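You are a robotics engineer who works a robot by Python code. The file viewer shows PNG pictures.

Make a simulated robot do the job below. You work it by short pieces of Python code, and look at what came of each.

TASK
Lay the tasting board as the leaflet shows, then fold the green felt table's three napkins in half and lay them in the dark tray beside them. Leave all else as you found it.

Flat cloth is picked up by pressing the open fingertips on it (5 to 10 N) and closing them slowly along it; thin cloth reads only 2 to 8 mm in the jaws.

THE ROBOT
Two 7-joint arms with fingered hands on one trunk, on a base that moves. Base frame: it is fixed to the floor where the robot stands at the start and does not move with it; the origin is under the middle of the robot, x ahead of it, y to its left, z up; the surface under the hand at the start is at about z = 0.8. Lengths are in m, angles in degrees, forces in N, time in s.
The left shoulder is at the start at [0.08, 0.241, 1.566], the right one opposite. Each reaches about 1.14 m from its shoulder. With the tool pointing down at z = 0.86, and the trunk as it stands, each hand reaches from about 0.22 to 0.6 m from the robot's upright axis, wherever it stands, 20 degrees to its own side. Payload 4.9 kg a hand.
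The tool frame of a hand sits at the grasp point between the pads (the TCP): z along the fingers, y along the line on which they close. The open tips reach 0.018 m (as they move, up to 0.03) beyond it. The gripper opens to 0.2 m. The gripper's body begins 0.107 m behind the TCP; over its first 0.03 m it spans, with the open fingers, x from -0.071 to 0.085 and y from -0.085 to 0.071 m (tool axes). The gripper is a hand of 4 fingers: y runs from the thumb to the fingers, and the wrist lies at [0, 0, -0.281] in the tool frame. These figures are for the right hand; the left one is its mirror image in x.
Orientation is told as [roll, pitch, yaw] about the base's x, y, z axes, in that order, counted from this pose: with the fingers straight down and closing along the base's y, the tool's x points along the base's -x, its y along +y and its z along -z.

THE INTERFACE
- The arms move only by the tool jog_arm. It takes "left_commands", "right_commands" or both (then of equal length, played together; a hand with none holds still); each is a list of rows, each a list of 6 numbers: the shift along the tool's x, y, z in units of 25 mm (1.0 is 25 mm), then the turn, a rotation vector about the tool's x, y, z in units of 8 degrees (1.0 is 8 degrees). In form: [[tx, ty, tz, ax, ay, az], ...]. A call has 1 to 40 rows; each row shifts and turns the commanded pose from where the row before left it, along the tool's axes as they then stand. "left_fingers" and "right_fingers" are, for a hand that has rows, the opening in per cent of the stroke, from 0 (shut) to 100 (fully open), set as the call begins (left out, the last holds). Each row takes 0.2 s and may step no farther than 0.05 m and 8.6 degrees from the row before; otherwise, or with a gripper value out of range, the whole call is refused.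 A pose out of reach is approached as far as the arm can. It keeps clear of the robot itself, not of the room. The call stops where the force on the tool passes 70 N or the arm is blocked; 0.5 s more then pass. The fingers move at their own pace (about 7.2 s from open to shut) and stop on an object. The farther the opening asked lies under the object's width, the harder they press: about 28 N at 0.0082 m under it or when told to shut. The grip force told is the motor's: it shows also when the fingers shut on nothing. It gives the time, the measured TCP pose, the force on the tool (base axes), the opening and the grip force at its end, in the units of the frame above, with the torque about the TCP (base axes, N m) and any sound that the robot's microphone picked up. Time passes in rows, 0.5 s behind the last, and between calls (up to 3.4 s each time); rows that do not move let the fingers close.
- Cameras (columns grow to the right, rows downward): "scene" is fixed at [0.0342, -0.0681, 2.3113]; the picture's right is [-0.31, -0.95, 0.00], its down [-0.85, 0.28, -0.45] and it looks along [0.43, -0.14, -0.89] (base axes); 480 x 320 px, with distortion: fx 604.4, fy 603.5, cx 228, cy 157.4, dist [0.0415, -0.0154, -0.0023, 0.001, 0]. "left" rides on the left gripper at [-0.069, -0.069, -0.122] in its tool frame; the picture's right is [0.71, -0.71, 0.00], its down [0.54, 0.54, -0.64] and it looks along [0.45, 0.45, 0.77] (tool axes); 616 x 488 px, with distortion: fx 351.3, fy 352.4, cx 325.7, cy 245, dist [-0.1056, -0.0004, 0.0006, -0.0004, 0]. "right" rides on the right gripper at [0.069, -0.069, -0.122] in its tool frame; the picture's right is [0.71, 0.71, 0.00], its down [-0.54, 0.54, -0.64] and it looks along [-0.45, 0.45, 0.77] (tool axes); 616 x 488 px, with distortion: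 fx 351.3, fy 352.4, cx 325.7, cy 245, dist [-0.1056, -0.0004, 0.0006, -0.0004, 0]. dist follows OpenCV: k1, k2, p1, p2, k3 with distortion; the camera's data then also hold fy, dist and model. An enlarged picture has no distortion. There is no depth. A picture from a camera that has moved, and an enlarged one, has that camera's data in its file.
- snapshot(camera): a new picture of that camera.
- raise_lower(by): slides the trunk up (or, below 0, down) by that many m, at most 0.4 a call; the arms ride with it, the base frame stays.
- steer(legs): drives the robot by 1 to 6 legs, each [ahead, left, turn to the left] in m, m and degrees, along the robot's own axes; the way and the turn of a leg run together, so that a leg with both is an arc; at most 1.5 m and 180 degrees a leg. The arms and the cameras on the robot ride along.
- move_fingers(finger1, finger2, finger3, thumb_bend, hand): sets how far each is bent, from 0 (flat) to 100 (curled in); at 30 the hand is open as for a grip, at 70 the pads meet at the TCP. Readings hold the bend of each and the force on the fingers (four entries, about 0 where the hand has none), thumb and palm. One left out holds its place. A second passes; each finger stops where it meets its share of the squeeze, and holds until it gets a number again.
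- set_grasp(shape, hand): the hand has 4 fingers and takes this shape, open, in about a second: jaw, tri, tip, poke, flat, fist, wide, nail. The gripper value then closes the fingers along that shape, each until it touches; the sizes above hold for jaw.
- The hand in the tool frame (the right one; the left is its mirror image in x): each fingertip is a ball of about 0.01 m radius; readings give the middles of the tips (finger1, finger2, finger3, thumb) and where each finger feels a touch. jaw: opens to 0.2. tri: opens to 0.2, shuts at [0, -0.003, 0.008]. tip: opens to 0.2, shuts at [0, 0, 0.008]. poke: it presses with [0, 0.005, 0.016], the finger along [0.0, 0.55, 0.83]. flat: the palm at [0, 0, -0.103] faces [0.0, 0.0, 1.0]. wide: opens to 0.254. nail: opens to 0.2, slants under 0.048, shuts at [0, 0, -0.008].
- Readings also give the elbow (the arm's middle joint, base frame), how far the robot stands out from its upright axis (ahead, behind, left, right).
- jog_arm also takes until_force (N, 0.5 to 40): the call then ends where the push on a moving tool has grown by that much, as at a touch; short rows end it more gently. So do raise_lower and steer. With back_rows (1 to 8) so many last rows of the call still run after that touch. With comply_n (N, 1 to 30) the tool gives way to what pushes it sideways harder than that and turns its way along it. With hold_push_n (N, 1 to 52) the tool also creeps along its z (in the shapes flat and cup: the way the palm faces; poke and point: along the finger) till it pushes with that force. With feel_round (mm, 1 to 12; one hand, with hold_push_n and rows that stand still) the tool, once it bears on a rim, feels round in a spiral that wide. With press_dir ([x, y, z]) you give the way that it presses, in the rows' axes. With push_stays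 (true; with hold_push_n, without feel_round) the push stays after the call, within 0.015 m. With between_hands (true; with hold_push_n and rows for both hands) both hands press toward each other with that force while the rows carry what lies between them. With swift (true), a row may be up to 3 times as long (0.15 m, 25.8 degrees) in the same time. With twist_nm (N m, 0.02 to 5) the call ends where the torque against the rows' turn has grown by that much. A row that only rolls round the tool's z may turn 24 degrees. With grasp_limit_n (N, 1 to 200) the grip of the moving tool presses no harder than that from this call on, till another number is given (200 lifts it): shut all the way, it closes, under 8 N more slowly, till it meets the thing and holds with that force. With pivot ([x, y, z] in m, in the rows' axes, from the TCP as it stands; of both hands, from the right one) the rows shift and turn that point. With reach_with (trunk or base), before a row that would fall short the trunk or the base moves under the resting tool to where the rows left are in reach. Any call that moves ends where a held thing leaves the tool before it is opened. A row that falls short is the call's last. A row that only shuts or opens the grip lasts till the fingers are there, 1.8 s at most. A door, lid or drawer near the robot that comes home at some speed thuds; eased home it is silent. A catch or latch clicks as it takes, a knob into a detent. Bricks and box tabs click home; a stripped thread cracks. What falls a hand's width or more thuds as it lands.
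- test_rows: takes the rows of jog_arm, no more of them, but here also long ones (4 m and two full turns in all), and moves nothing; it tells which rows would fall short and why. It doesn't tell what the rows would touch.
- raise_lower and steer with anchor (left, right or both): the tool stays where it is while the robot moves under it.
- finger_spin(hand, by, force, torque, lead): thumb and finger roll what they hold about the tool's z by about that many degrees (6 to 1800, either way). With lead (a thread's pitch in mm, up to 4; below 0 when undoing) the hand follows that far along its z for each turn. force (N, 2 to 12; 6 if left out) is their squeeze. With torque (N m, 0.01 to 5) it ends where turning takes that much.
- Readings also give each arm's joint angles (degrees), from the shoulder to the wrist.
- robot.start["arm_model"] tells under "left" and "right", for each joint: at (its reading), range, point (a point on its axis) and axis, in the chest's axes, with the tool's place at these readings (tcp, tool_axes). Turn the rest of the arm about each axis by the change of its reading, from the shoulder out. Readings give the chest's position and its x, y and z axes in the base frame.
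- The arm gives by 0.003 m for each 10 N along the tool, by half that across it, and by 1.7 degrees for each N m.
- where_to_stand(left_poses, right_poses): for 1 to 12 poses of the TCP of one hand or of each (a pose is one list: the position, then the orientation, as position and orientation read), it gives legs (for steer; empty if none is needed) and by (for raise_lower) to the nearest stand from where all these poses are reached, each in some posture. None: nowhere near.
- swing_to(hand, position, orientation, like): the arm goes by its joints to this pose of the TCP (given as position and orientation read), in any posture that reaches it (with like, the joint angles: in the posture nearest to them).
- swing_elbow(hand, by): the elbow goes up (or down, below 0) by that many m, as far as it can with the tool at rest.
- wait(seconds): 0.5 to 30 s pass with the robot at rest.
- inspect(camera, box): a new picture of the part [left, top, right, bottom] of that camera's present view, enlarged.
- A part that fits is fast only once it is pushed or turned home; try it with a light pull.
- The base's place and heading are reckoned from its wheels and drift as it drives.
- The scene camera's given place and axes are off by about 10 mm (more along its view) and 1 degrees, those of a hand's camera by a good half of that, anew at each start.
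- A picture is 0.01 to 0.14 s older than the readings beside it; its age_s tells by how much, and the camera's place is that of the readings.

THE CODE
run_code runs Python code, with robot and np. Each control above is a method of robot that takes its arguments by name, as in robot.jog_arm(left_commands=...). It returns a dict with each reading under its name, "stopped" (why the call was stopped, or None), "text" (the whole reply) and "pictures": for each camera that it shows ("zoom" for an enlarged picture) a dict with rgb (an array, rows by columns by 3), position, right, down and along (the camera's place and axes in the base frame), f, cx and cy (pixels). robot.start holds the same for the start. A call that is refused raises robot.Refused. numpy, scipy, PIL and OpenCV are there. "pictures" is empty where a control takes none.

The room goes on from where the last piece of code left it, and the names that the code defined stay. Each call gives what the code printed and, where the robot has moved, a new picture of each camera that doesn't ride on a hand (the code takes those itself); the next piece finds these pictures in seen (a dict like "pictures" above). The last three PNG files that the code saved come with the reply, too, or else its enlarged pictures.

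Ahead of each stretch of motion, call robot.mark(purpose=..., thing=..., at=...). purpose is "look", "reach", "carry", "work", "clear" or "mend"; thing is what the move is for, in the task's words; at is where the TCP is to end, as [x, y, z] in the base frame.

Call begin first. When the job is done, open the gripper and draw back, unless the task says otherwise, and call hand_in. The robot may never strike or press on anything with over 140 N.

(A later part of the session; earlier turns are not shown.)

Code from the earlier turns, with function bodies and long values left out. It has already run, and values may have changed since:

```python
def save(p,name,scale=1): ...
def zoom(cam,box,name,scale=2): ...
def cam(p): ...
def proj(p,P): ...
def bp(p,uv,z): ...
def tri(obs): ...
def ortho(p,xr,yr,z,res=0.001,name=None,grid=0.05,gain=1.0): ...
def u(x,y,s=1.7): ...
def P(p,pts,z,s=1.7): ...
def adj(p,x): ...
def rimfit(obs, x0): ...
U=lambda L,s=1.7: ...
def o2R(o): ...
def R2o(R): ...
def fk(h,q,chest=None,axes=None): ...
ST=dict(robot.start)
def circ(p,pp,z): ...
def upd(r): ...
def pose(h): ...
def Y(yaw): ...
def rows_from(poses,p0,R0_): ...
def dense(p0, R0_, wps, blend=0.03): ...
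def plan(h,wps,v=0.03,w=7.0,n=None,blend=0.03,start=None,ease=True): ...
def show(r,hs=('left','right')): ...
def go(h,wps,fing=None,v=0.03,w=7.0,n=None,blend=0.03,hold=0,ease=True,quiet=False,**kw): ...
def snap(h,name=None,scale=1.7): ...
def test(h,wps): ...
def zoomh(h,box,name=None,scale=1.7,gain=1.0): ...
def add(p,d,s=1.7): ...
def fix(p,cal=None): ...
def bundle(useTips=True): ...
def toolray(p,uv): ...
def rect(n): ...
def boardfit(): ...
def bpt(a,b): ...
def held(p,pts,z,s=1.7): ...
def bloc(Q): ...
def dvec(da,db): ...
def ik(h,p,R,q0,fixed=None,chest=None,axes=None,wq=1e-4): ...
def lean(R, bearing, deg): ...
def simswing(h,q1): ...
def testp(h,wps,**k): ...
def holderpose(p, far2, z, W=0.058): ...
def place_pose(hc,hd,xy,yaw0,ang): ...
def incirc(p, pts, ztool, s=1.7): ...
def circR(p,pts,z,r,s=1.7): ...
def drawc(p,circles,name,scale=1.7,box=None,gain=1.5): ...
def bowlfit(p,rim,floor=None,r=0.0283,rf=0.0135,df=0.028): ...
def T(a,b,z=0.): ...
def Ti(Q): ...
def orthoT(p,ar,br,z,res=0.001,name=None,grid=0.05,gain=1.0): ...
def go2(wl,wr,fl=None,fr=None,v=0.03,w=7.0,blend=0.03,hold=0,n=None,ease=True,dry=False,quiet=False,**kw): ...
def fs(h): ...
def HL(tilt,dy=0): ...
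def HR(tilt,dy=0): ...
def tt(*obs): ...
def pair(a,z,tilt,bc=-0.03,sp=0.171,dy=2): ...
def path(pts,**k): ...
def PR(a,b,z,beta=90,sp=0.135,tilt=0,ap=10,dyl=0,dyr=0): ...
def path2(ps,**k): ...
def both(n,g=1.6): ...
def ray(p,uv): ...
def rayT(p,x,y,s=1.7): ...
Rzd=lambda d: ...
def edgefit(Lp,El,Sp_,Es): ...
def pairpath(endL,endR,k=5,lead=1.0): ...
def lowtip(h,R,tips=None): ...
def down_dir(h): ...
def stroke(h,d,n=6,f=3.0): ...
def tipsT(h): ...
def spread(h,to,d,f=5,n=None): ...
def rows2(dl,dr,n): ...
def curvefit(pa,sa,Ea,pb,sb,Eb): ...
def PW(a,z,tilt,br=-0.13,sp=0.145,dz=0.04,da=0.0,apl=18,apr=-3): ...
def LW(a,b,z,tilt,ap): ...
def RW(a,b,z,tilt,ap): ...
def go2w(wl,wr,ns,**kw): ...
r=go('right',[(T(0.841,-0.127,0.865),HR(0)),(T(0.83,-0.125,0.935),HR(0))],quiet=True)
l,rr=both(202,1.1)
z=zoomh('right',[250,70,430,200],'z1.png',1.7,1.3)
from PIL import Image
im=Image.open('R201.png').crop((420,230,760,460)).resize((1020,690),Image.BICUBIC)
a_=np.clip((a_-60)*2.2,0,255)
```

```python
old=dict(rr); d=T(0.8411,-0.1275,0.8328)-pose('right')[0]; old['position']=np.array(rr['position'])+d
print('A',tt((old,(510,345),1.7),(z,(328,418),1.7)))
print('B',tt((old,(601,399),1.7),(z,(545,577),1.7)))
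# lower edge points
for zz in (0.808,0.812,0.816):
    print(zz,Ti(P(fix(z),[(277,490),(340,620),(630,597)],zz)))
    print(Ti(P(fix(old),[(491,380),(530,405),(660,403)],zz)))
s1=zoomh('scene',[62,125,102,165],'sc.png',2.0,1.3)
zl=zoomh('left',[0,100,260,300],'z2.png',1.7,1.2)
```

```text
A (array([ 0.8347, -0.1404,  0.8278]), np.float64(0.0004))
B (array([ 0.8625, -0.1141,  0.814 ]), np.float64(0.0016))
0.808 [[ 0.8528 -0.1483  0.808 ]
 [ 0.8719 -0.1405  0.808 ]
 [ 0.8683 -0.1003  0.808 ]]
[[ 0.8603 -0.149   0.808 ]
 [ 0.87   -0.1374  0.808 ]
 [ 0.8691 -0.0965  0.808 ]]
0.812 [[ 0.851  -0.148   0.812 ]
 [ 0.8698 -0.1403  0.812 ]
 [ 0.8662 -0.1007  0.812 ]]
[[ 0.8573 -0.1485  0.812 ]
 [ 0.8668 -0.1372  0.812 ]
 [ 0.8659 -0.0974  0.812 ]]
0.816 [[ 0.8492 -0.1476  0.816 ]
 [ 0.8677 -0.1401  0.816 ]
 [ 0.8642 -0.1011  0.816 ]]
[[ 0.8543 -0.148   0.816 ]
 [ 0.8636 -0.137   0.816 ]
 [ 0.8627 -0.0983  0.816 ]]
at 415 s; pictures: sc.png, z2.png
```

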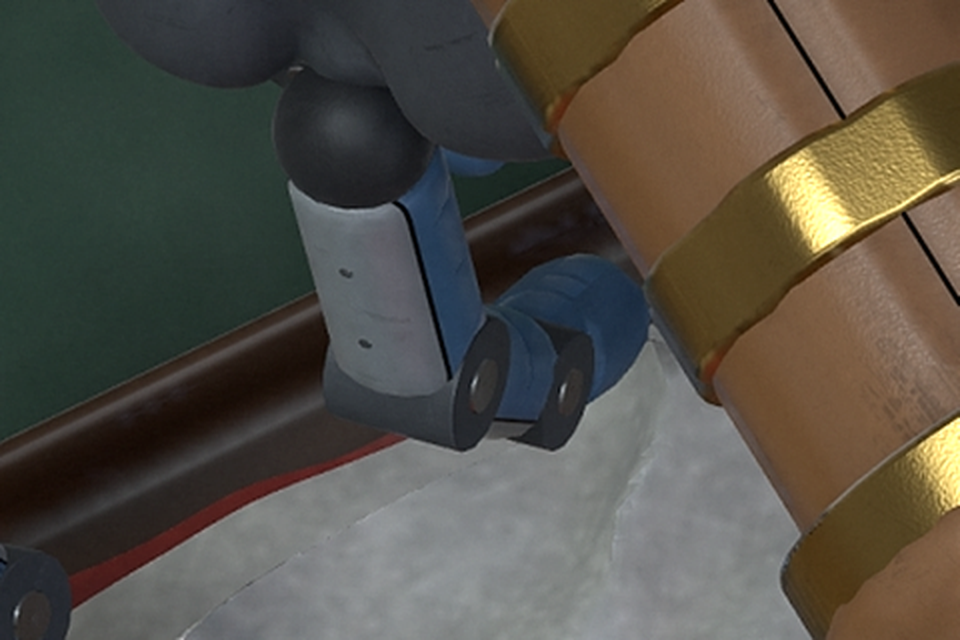

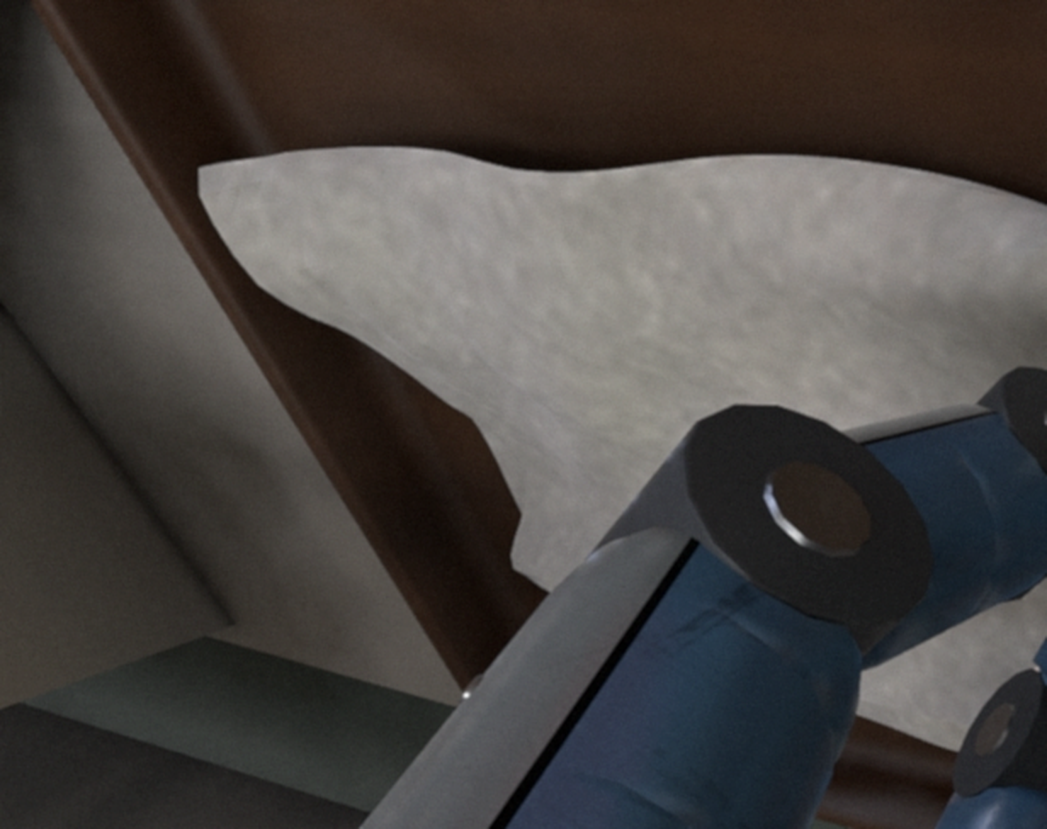

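```python
zs=[zoomh('right',[292,108,372,172]) for _ in range(6)]
m=np.mean([q['rgb'].astype(float) for q in zs],0)
g=np.clip((m-55)*3.0,0,255)
Image.fromarray(g.astype('uint8')).resize((int(g.shape[1]*1.8),int(g.shape[0]*1.8)),Image.BICUBIC).save('z1.png'); print(m.shape)
```

```text
(488, 616, 3)
at 415 s; pictures: z1.png
```

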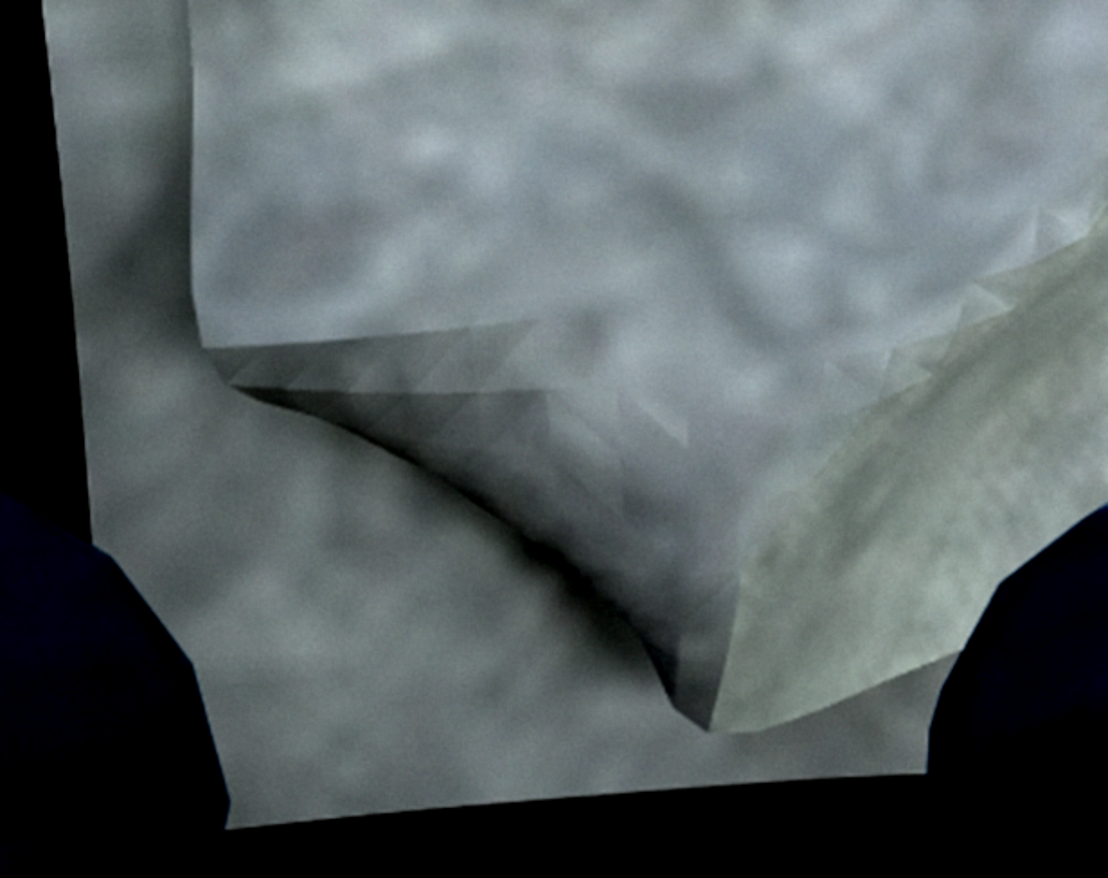

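```python
robot.mark(purpose='work',thing='white napkin',at=[float(x) for x in T(0.755,0.034,0.866)])
r=go('left',[(T(0.755,0.034,0.866),lean(HL(0),10.2-90,14))],n=5,quiet=True)
print(r['stopped'],Ti(pose('left')[0]),ST['left_ft_force'],ST['left_width'])
l,rr=both(203,1.1)
z=zoomh('right',[250,70,430,200],'z1.png',1.7,1.3)
```

```text
None [[0.7552 0.034  0.866 ]] [1.2, 0.2, -1.0] 0.0202
at 416 s; pictures: scene, L203.png, R203.png, z1.png
```

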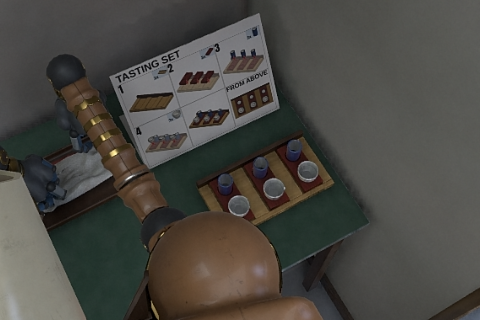

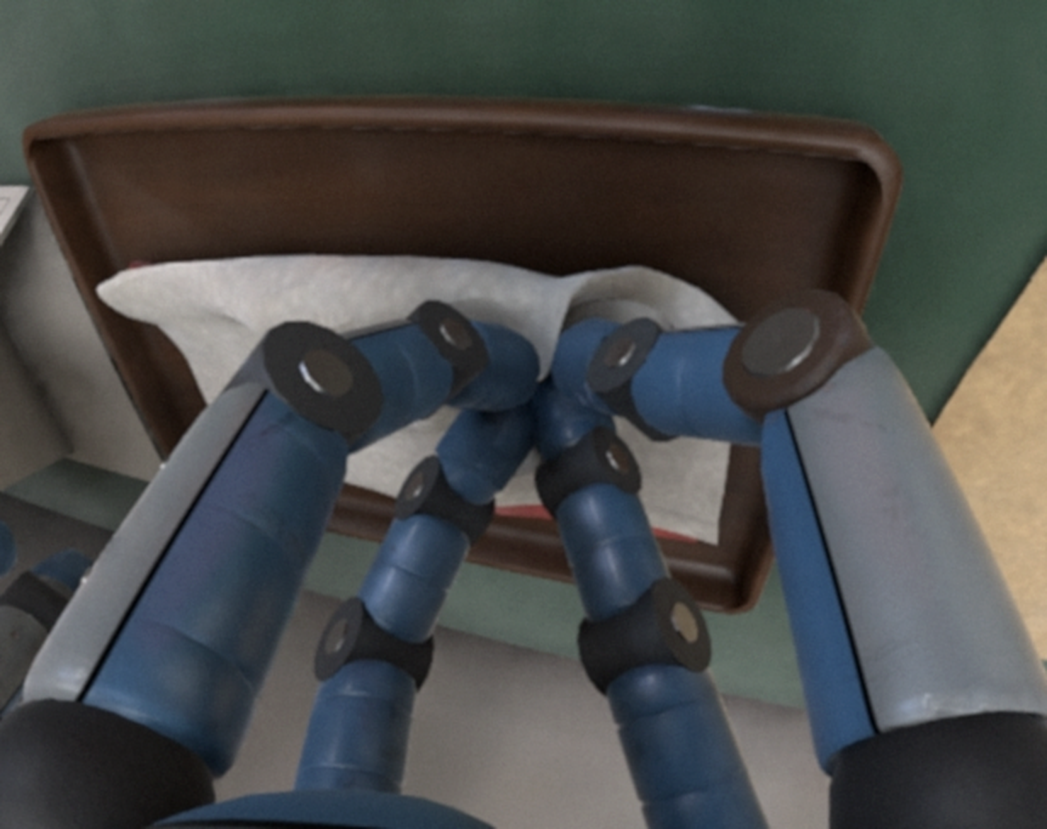

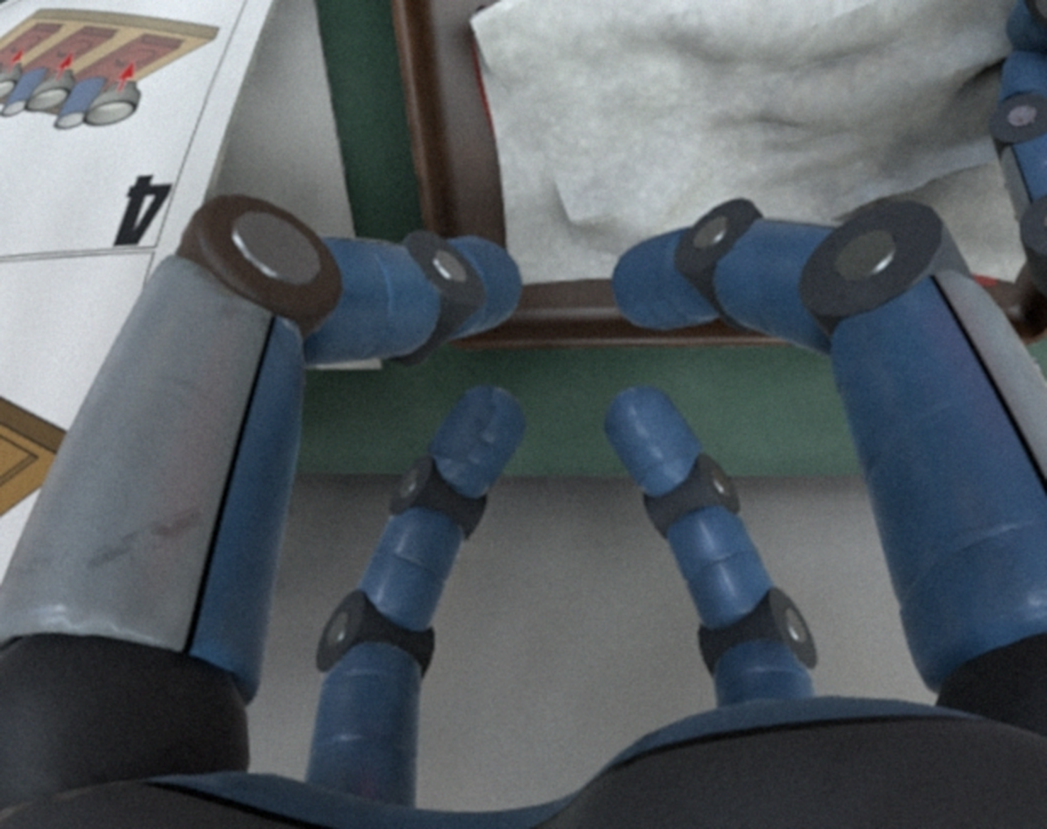

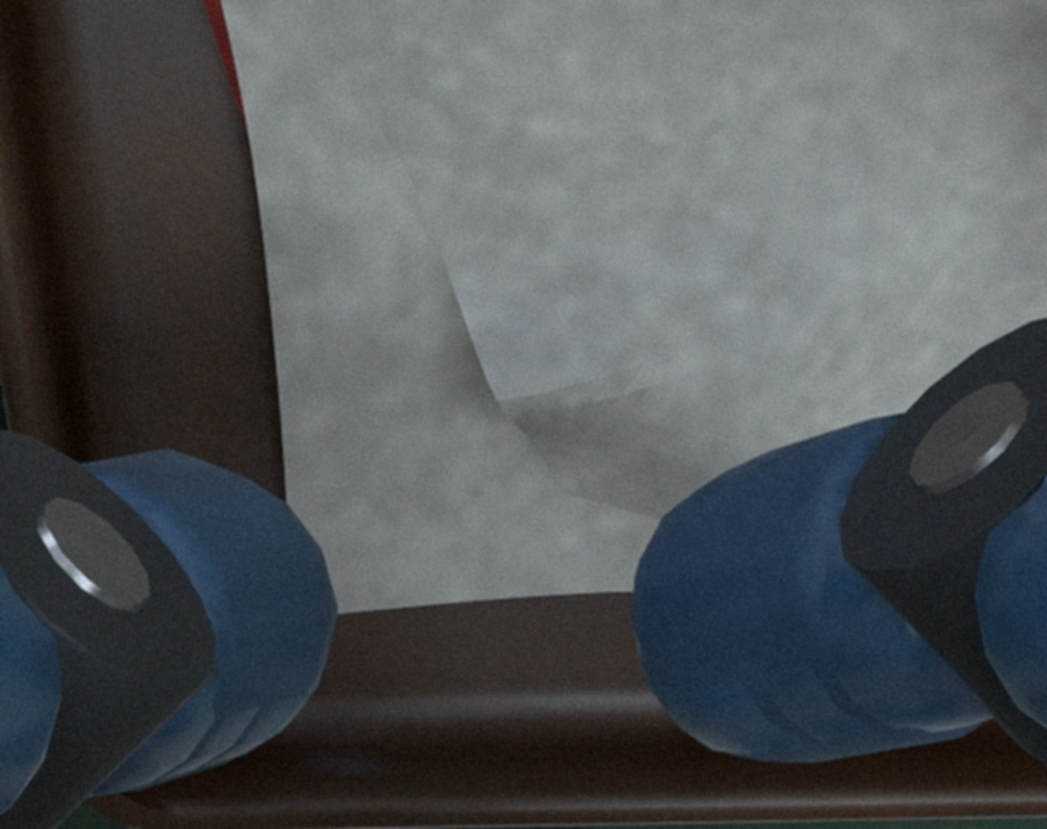

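```python
def avgzoom(h,box,name,lo=55,g=3.0,n=5,s=1.8):
    zs=[zoomh(h,box) for _ in range(n)]
    m=np.mean([q['rgb'].astype(float) for q in zs],0); gg=np.clip((m-lo)*g,0,255)
    Image.fromarray(gg.astype('uint8')).resize((int(gg.shape[1]*s),int(gg.shape[0]*s)),Image.BICUBIC).save(name); return zs[0]
z1=avgzoom('right',[305,90,405,170],'z1.png',70,3.2)
s1=avgzoom('scene',[40,130,110,190],'sc.png',50,2.5,3,2.2)
```

```text
at 416 s; pictures: z1.png, sc.png
```

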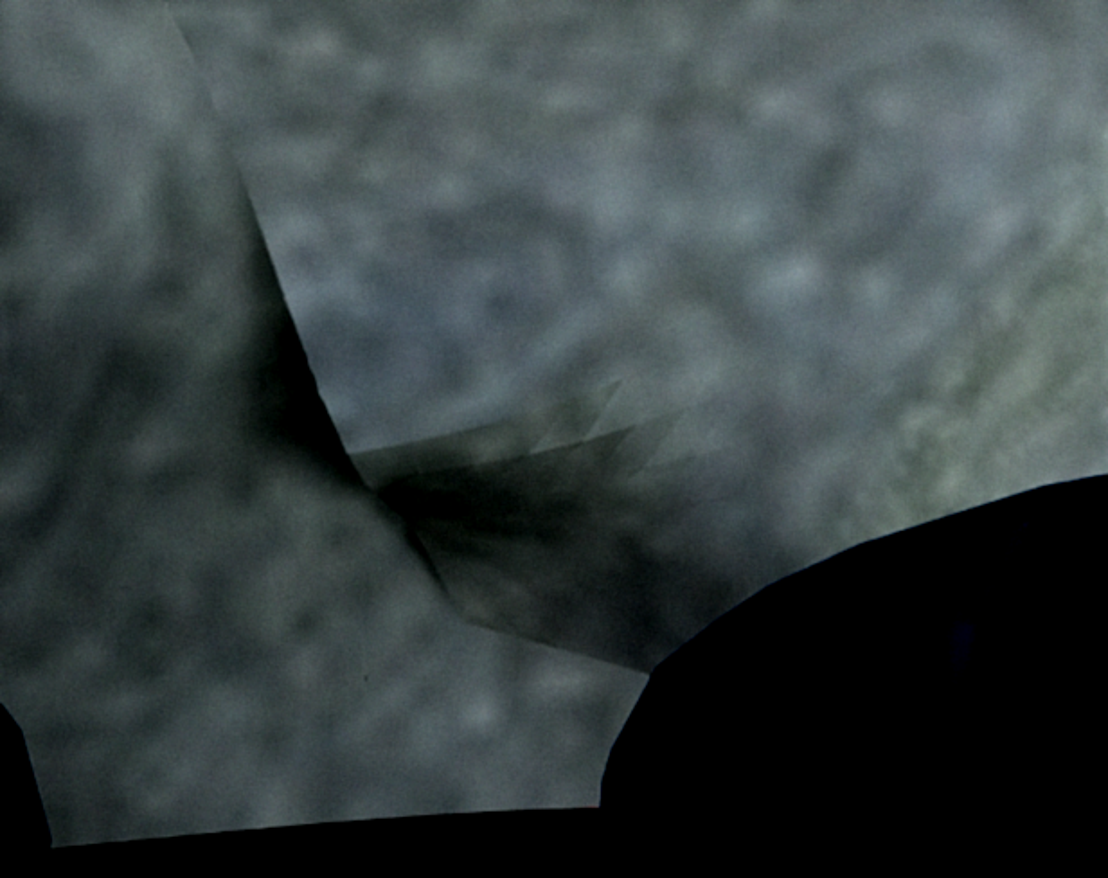

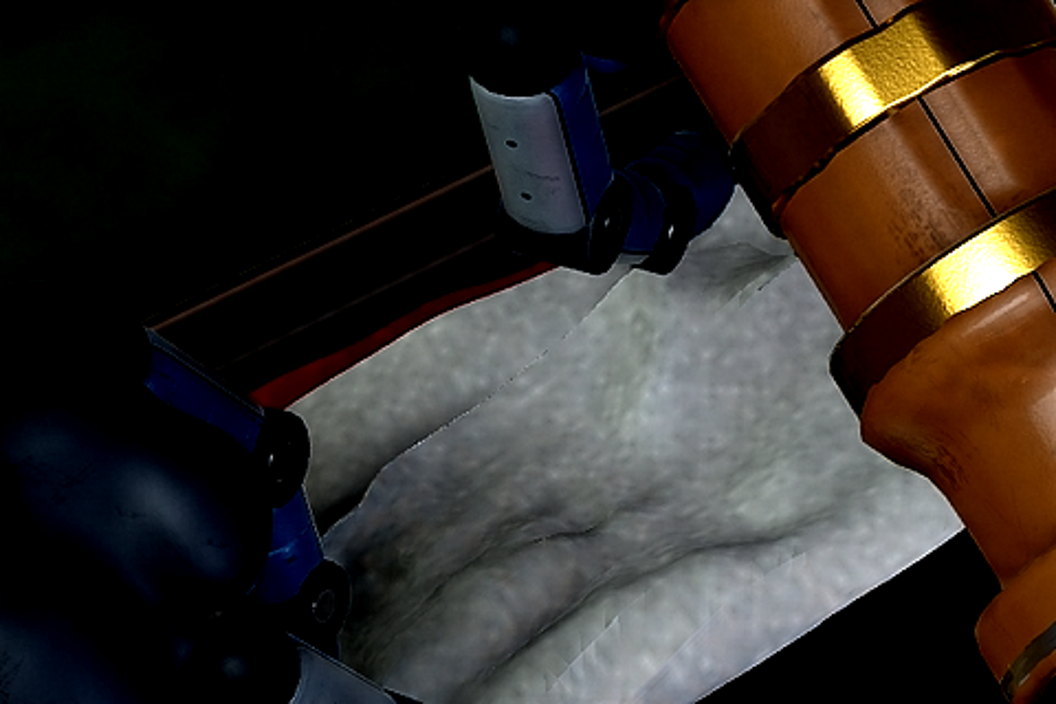

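```python
for zz in (0.812,0.82,0.828):
    print(zz,Ti(P(fix(z1),[(462,618),(352,455),(650,675),(240,180)],zz,1.8)))
print('A',tt((z1,(352,455),1.8),(s1,(788,255),2.2)))
print('tip',tt((z1,(462,618),1.8),(s1,(742,244),2.2)))
print(Ti(P(fix(s1),[(635,268),(560,345),(385,465)],0.818,2.2)))
o=orthoT(rr,(0.70,0.92),(-0.2,0.13),0.815,0.0004,'o1.png',0.05,1.2)
```

```text
0.812 [[ 0.8504 -0.111   0.812 ]
 [ 0.8387 -0.119   0.812 ]
 [ 0.8546 -0.0975  0.812 ]
 [ 0.8204 -0.1266  0.812 ]]
0.82 [[ 0.8468 -0.1115  0.82  ]
 [ 0.8355 -0.1192  0.82  ]
 [ 0.8509 -0.0985  0.82  ]
 [ 0.8178 -0.1266  0.82  ]]
0.828 [[ 0.8432 -0.112   0.828 ]
 [ 0.8323 -0.1194  0.828 ]
 [ 0.8471 -0.0994  0.828 ]
 [ 0.8152 -0.1266  0.828 ]]
A (array([ 0.8334, -0.1182,  0.8263]), np.float64(0.0013))
tip (array([ 0.8577, -0.1095,  0.7967]), np.float64(0.0007))
[[ 0.8525 -0.084   0.818 ]
 [ 0.8422 -0.0608  0.818 ]
 [ 0.8327 -0.0132  0.818 ]]
at 416 s; pictures: o1.png
```

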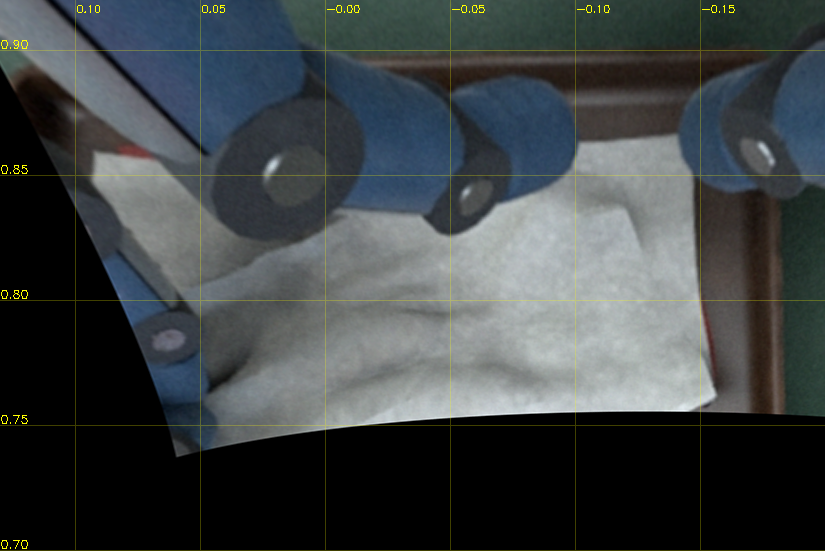

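```python
robot.mark(purpose='work',thing='white napkin',at=[float(x) for x in T(0.839,-0.099,0.83)])
Rr=HR(0)
r=go('right',[(T(0.841,-0.102,0.87),Rr),(T(0.839,-0.099,0.833),Rr)],fing=0,n=8,quiet=True)
print(r['stopped'],Ti(pose('right')[0]),ST['right_ft_force'],ST['right_width']); print(tipsT('right'))
robot.mark(purpose='work',thing='white napkin',at=[float(x) for x in T(0.80,0.04,0.835)])
r=go('left',[(T(0.785,0.037,0.856),lean(HL(0),10.2-90,17)),(T(0.80,0.04,0.838),lean(HL(0),10.2-90,17))],n=6,quiet=True)
print(r['stopped'],Ti(pose('left')[0]),ST['left_ft_force'],ST['left_width']); print(tipsT('left'))
l,rr=both(204,1.1)
zoomh('scene',[10,115,130,220],'sc.png',2.5,1.0)
```

```text
None [[ 0.8384 -0.0989  0.8335]] [-1.2, 0.5, -0.8] 0.0
[[ 0.8308 -0.0909  0.8232]
 [ 0.8438 -0.0934  0.8228]
 [ 0.8457 -0.1067  0.824 ]
 [ 0.8325 -0.1048  0.8242]]
None [[0.8004 0.0401 0.8383]] [0.5, 0.8, 0.6] 0.0202
[[0.7907 0.0292 0.8351]
 [0.8052 0.0298 0.8395]
 [0.8005 0.0429 0.8271]
 [0.7876 0.0509 0.8306]]
at 420 s; pictures: scene, L204.png, R204.png, sc.png
```

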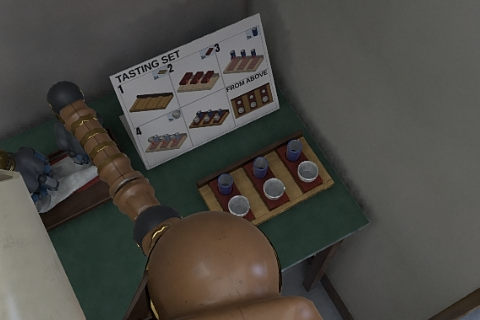

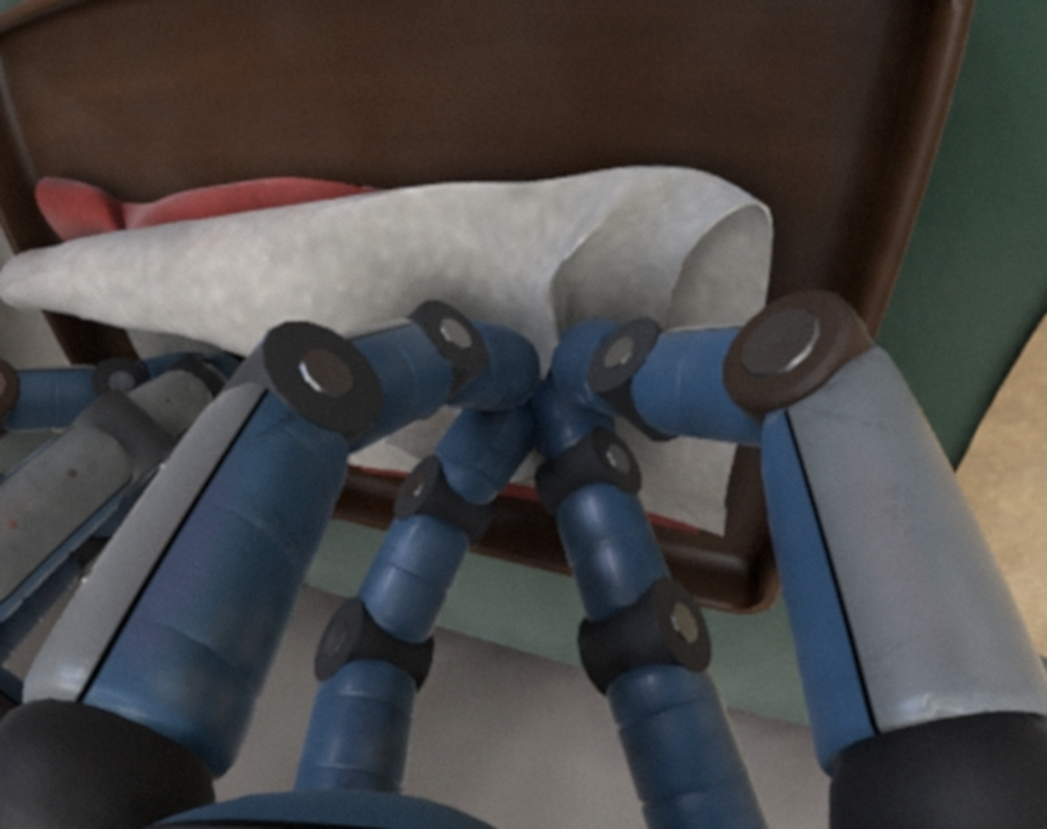

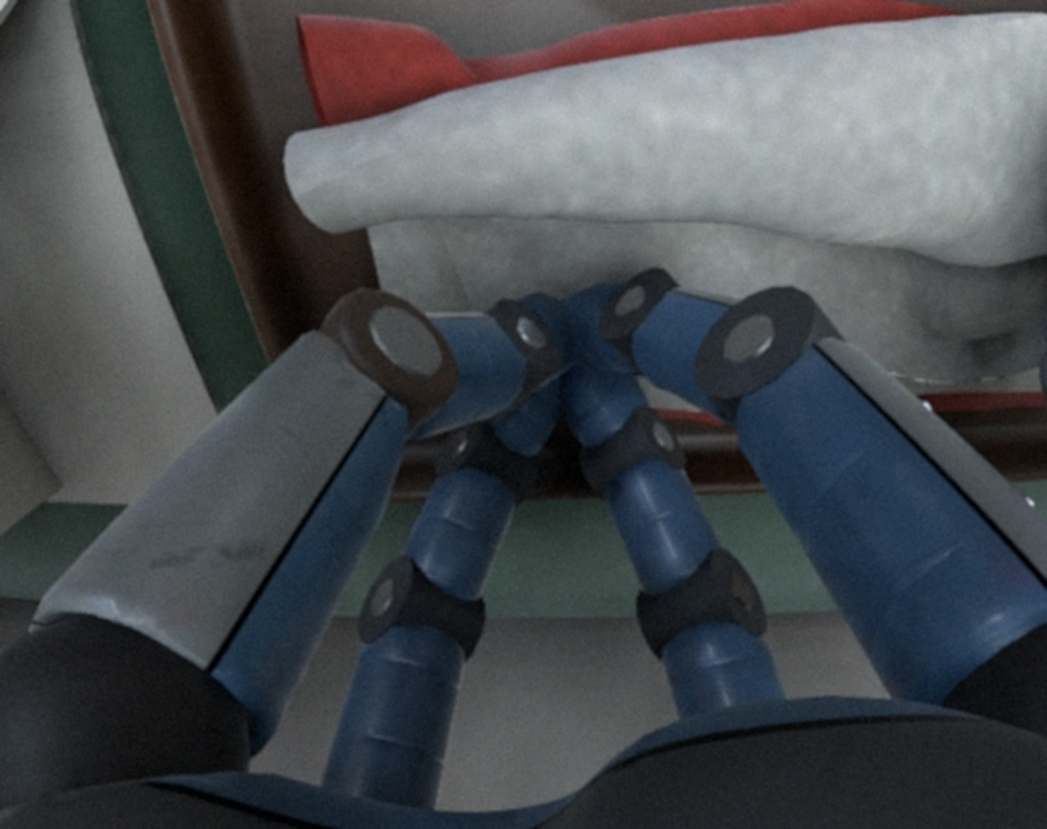

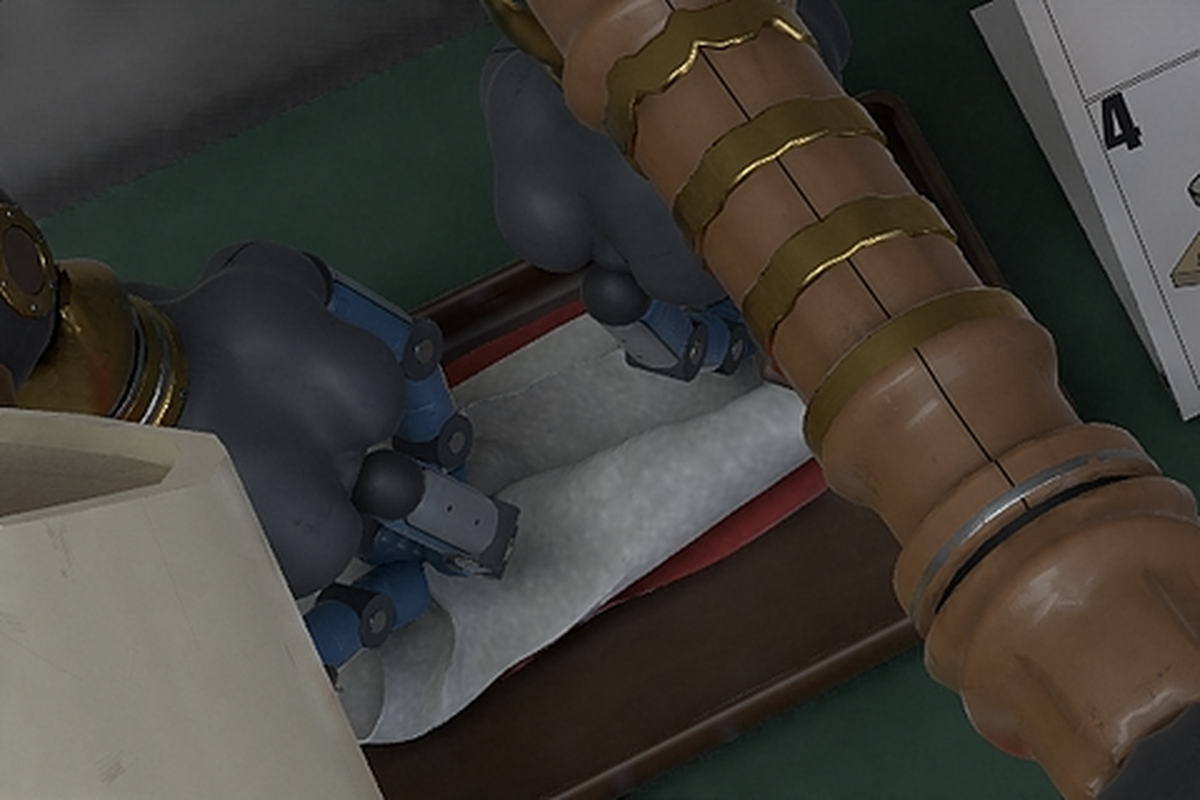

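```python
r=upd(robot.jog_arm(left_commands=[[0.]*6]*2,hold_push_n=7,press_dir=down_dir('left'),push_stays=True))
print(r['stopped'],Ti(pose('left')[0]),ST['left_ft_force'],ST['left_width'])
robot.mark(purpose='work',thing='white napkin',at=[float(x) for x in T(0.85,-0.128,0.83)])
r=stroke('right',(0.012,-0.030),n=6,f=2.5)
print(Ti(pose('right')[0]),ST['left_ft_force']); print(tipsT('right'))
l,rr=both(205,1.1)
zoomh('scene',[10,115,130,220],'sc.png',2.5,1.0)
```

```text
None [[0.7999 0.0399 0.8333]] [0.7, 0.6, 1.3] 0.0202
right None [[ 0.8559 -0.1232  0.8189]] [-3.0, 3.0, 3.4]
[[ 0.8511 -0.1278  0.8295]] [1.1, 0.6, 6.7]
[[ 0.8441 -0.1196  0.8189]
 [ 0.8559 -0.1232  0.8189]
 [ 0.8584 -0.1356  0.82  ]
 [ 0.8452 -0.1336  0.8202]]
at 423 s; pictures: scene, L205.png, R205.png, sc.png
```

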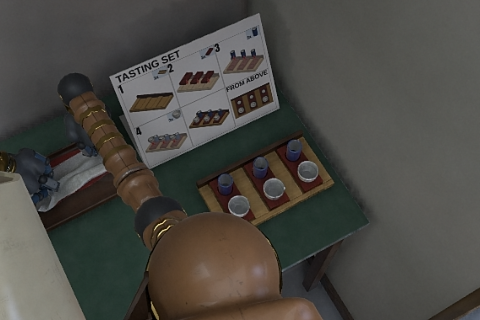

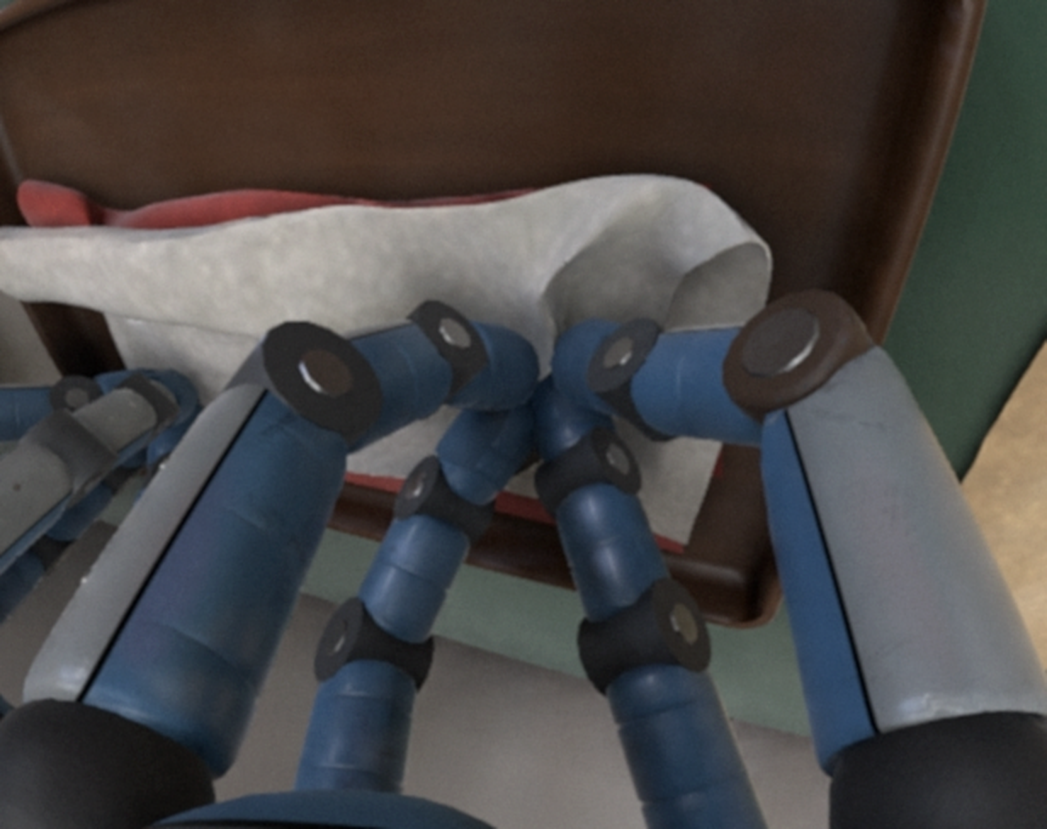

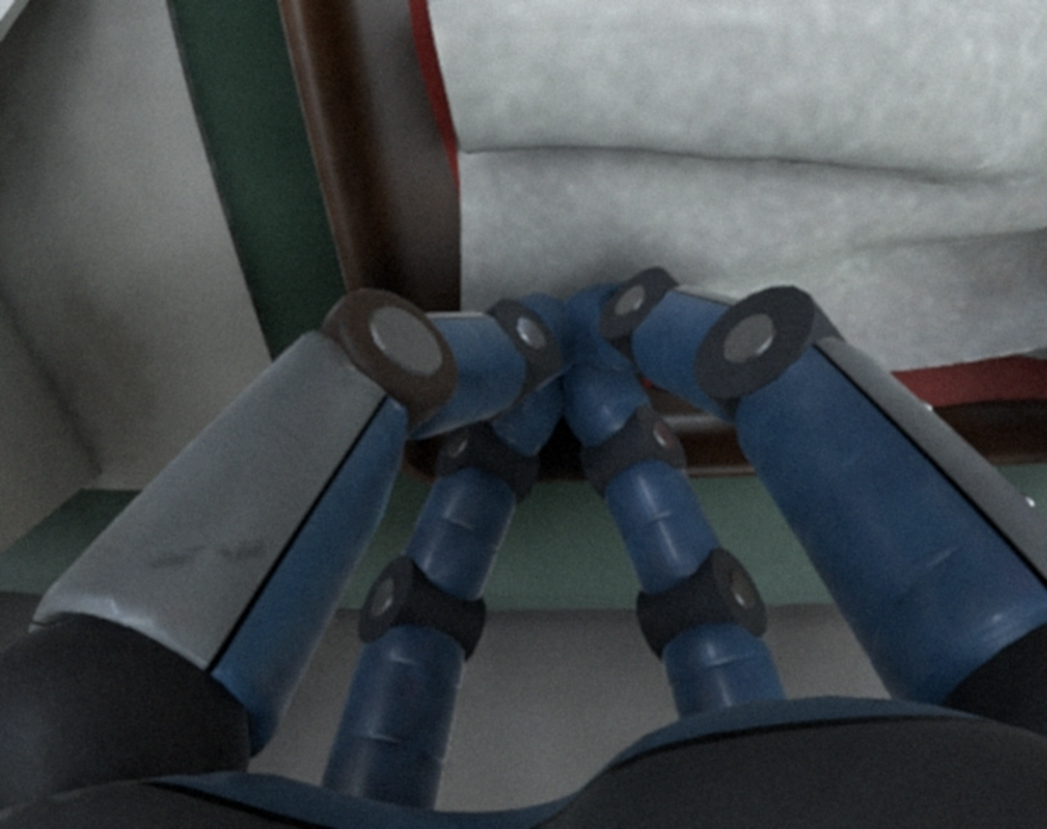

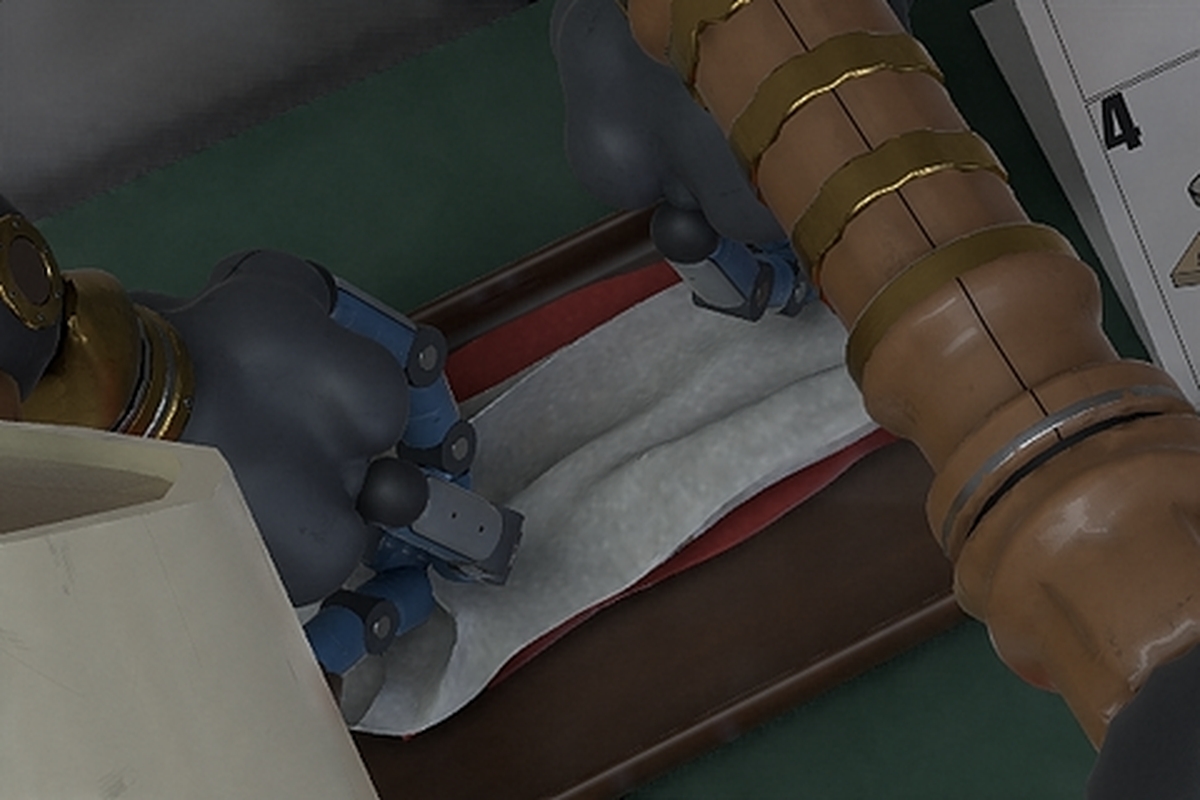

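```python
robot.mark(purpose='work',thing='white napkin',at=[float(x) for x in T(0.801,0.034,0.833)])
Rl=lean(HL(0),10.2-90,3)
print(testp('left',[(T(0.801,0.034,0.833),Rl)]) if 0 else '')
r=go('left',[(T(0.804,0.039,0.856),lean(HL(0),10.2-90,11)),(T(0.816,0.044,0.858),lean(HL(0),10.2-90,6)),(T(0.812,0.042,0.846),Rl),(T(0.801,0.034,0.834),Rl)],n=9,blend=0.006,quiet=True)
print(r['stopped'],Ti(pose('left')[0]),ST['left_ft_force'],ST['left_width'],ST['right_ft_force']); print(tipsT('left'))
l,rr=both(206,1.1)
zoomh('scene',[10,115,130,220],'sc.png',2.5,1.0)
```

```text
None [[0.8002 0.0338 0.8325]] [1.4, 1.7, 3.6] 0.0202 [-1.9, 2.2, 3.6]
[[0.7905 0.024  0.8268]
 [0.8051 0.0235 0.8313]
 [0.8004 0.0392 0.8223]
 [0.7875 0.0462 0.8276]]
at 425 s; pictures: scene, L206.png, R206.png, sc.png
```

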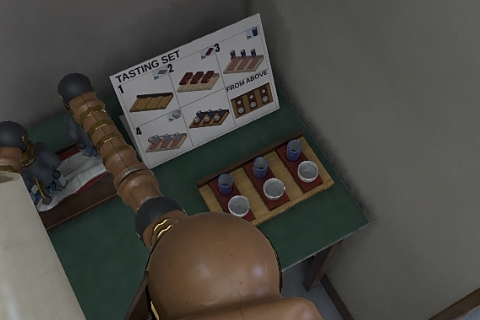

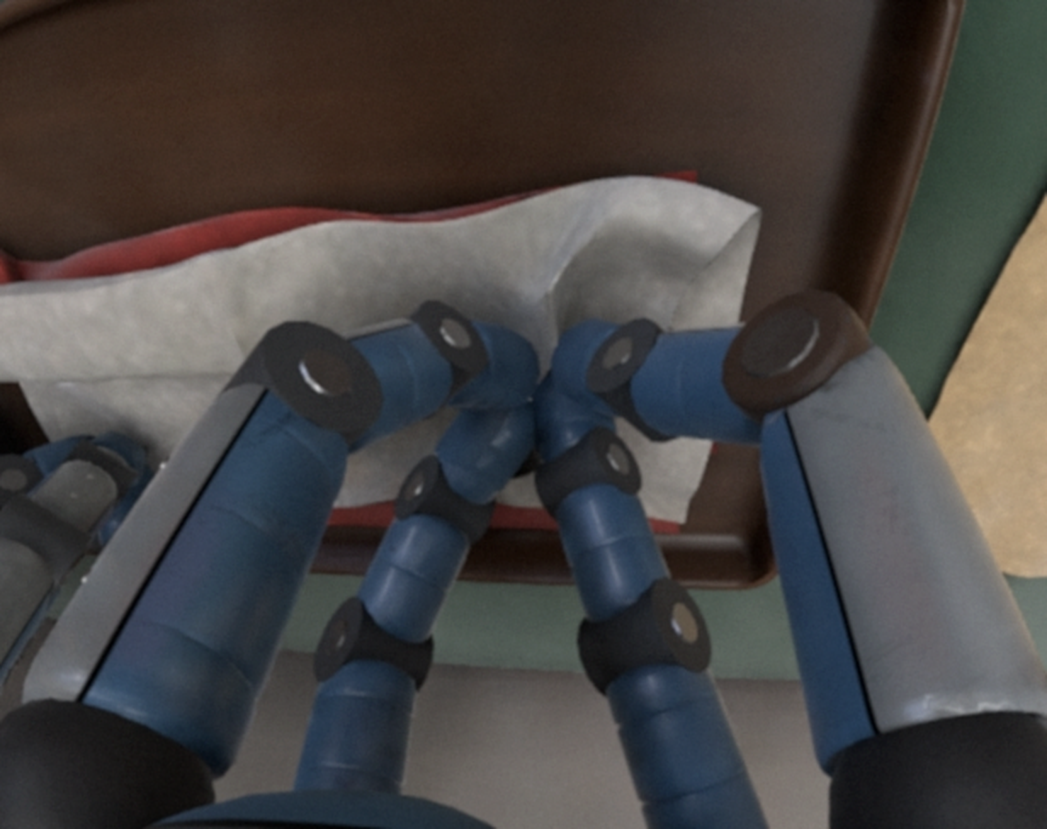

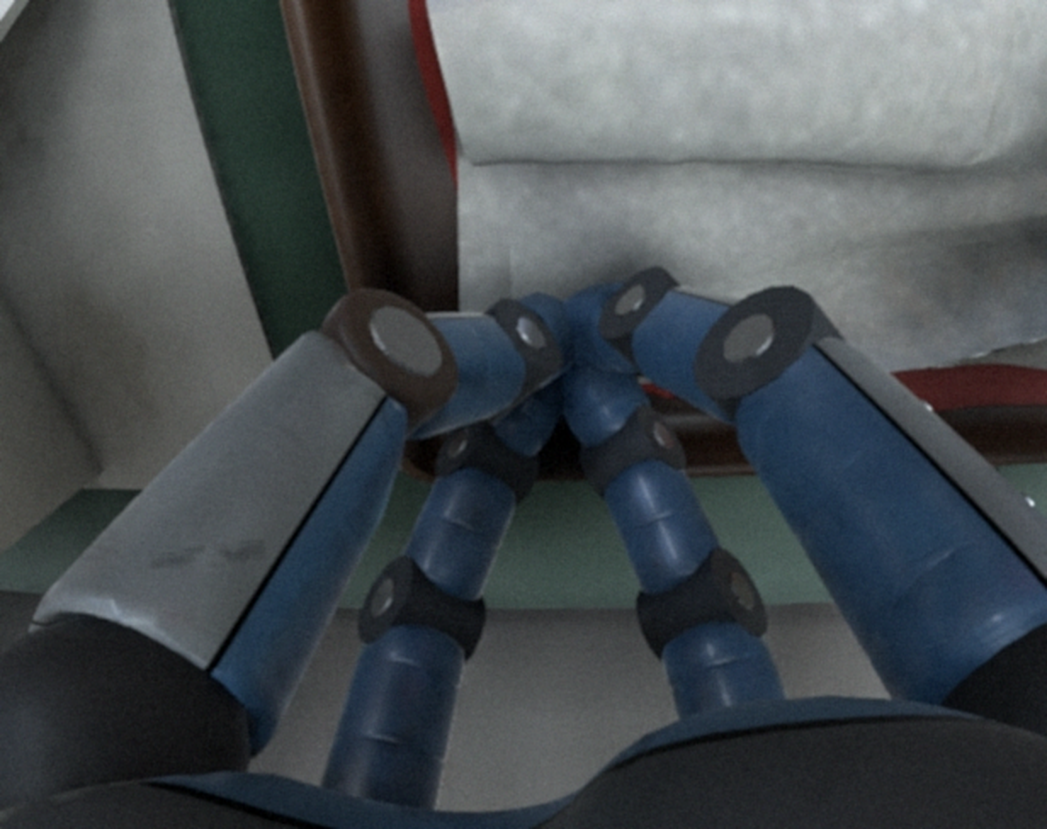

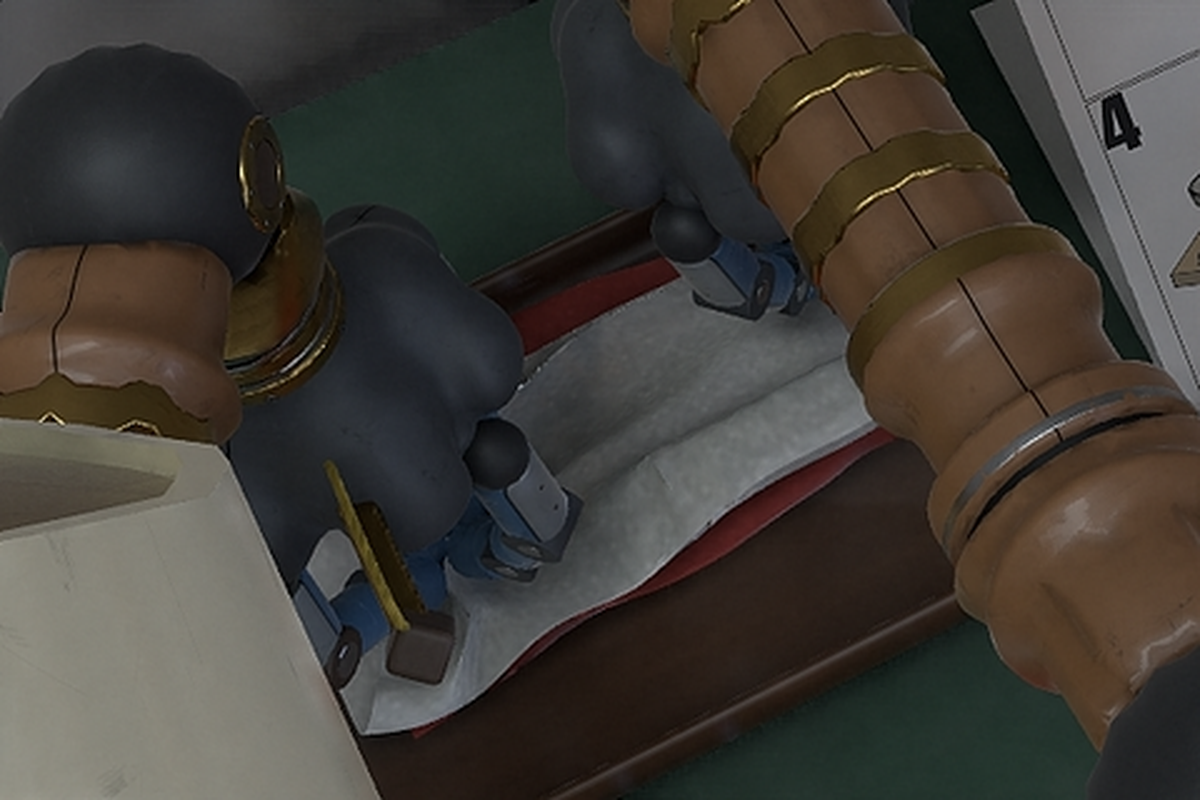

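```python
robot.mark(purpose='clear',thing='white napkin',at=[float(x) for x in T(0.80,0.06,0.94)])
r=go('left',[(T(0.808,0.042,0.831),HL(0))],fing=29,n=8,ease=False,quiet=True)
print(r['stopped'],Ti(pose('left')[0]),ST['left_ft_force'],ST['left_width'],ST['right_ft_force']); print(tipsT('left'))
l,rr=both(207,1.1)
zoomh('scene',[10,115,130,220],'sc.png',2.5,1.0)
```

```text
None [[0.8078 0.0408 0.8302]] [0.4, 0.6, -0.8] 0.0566 [-1.9, 1.8, 3.5]
[[0.7807 0.014  0.8216]
 [0.8347 0.0134 0.8231]
 [0.8345 0.0681 0.8221]
 [0.7815 0.0681 0.8214]]
at 427 s; pictures: scene, L207.png, R207.png, sc.png
```

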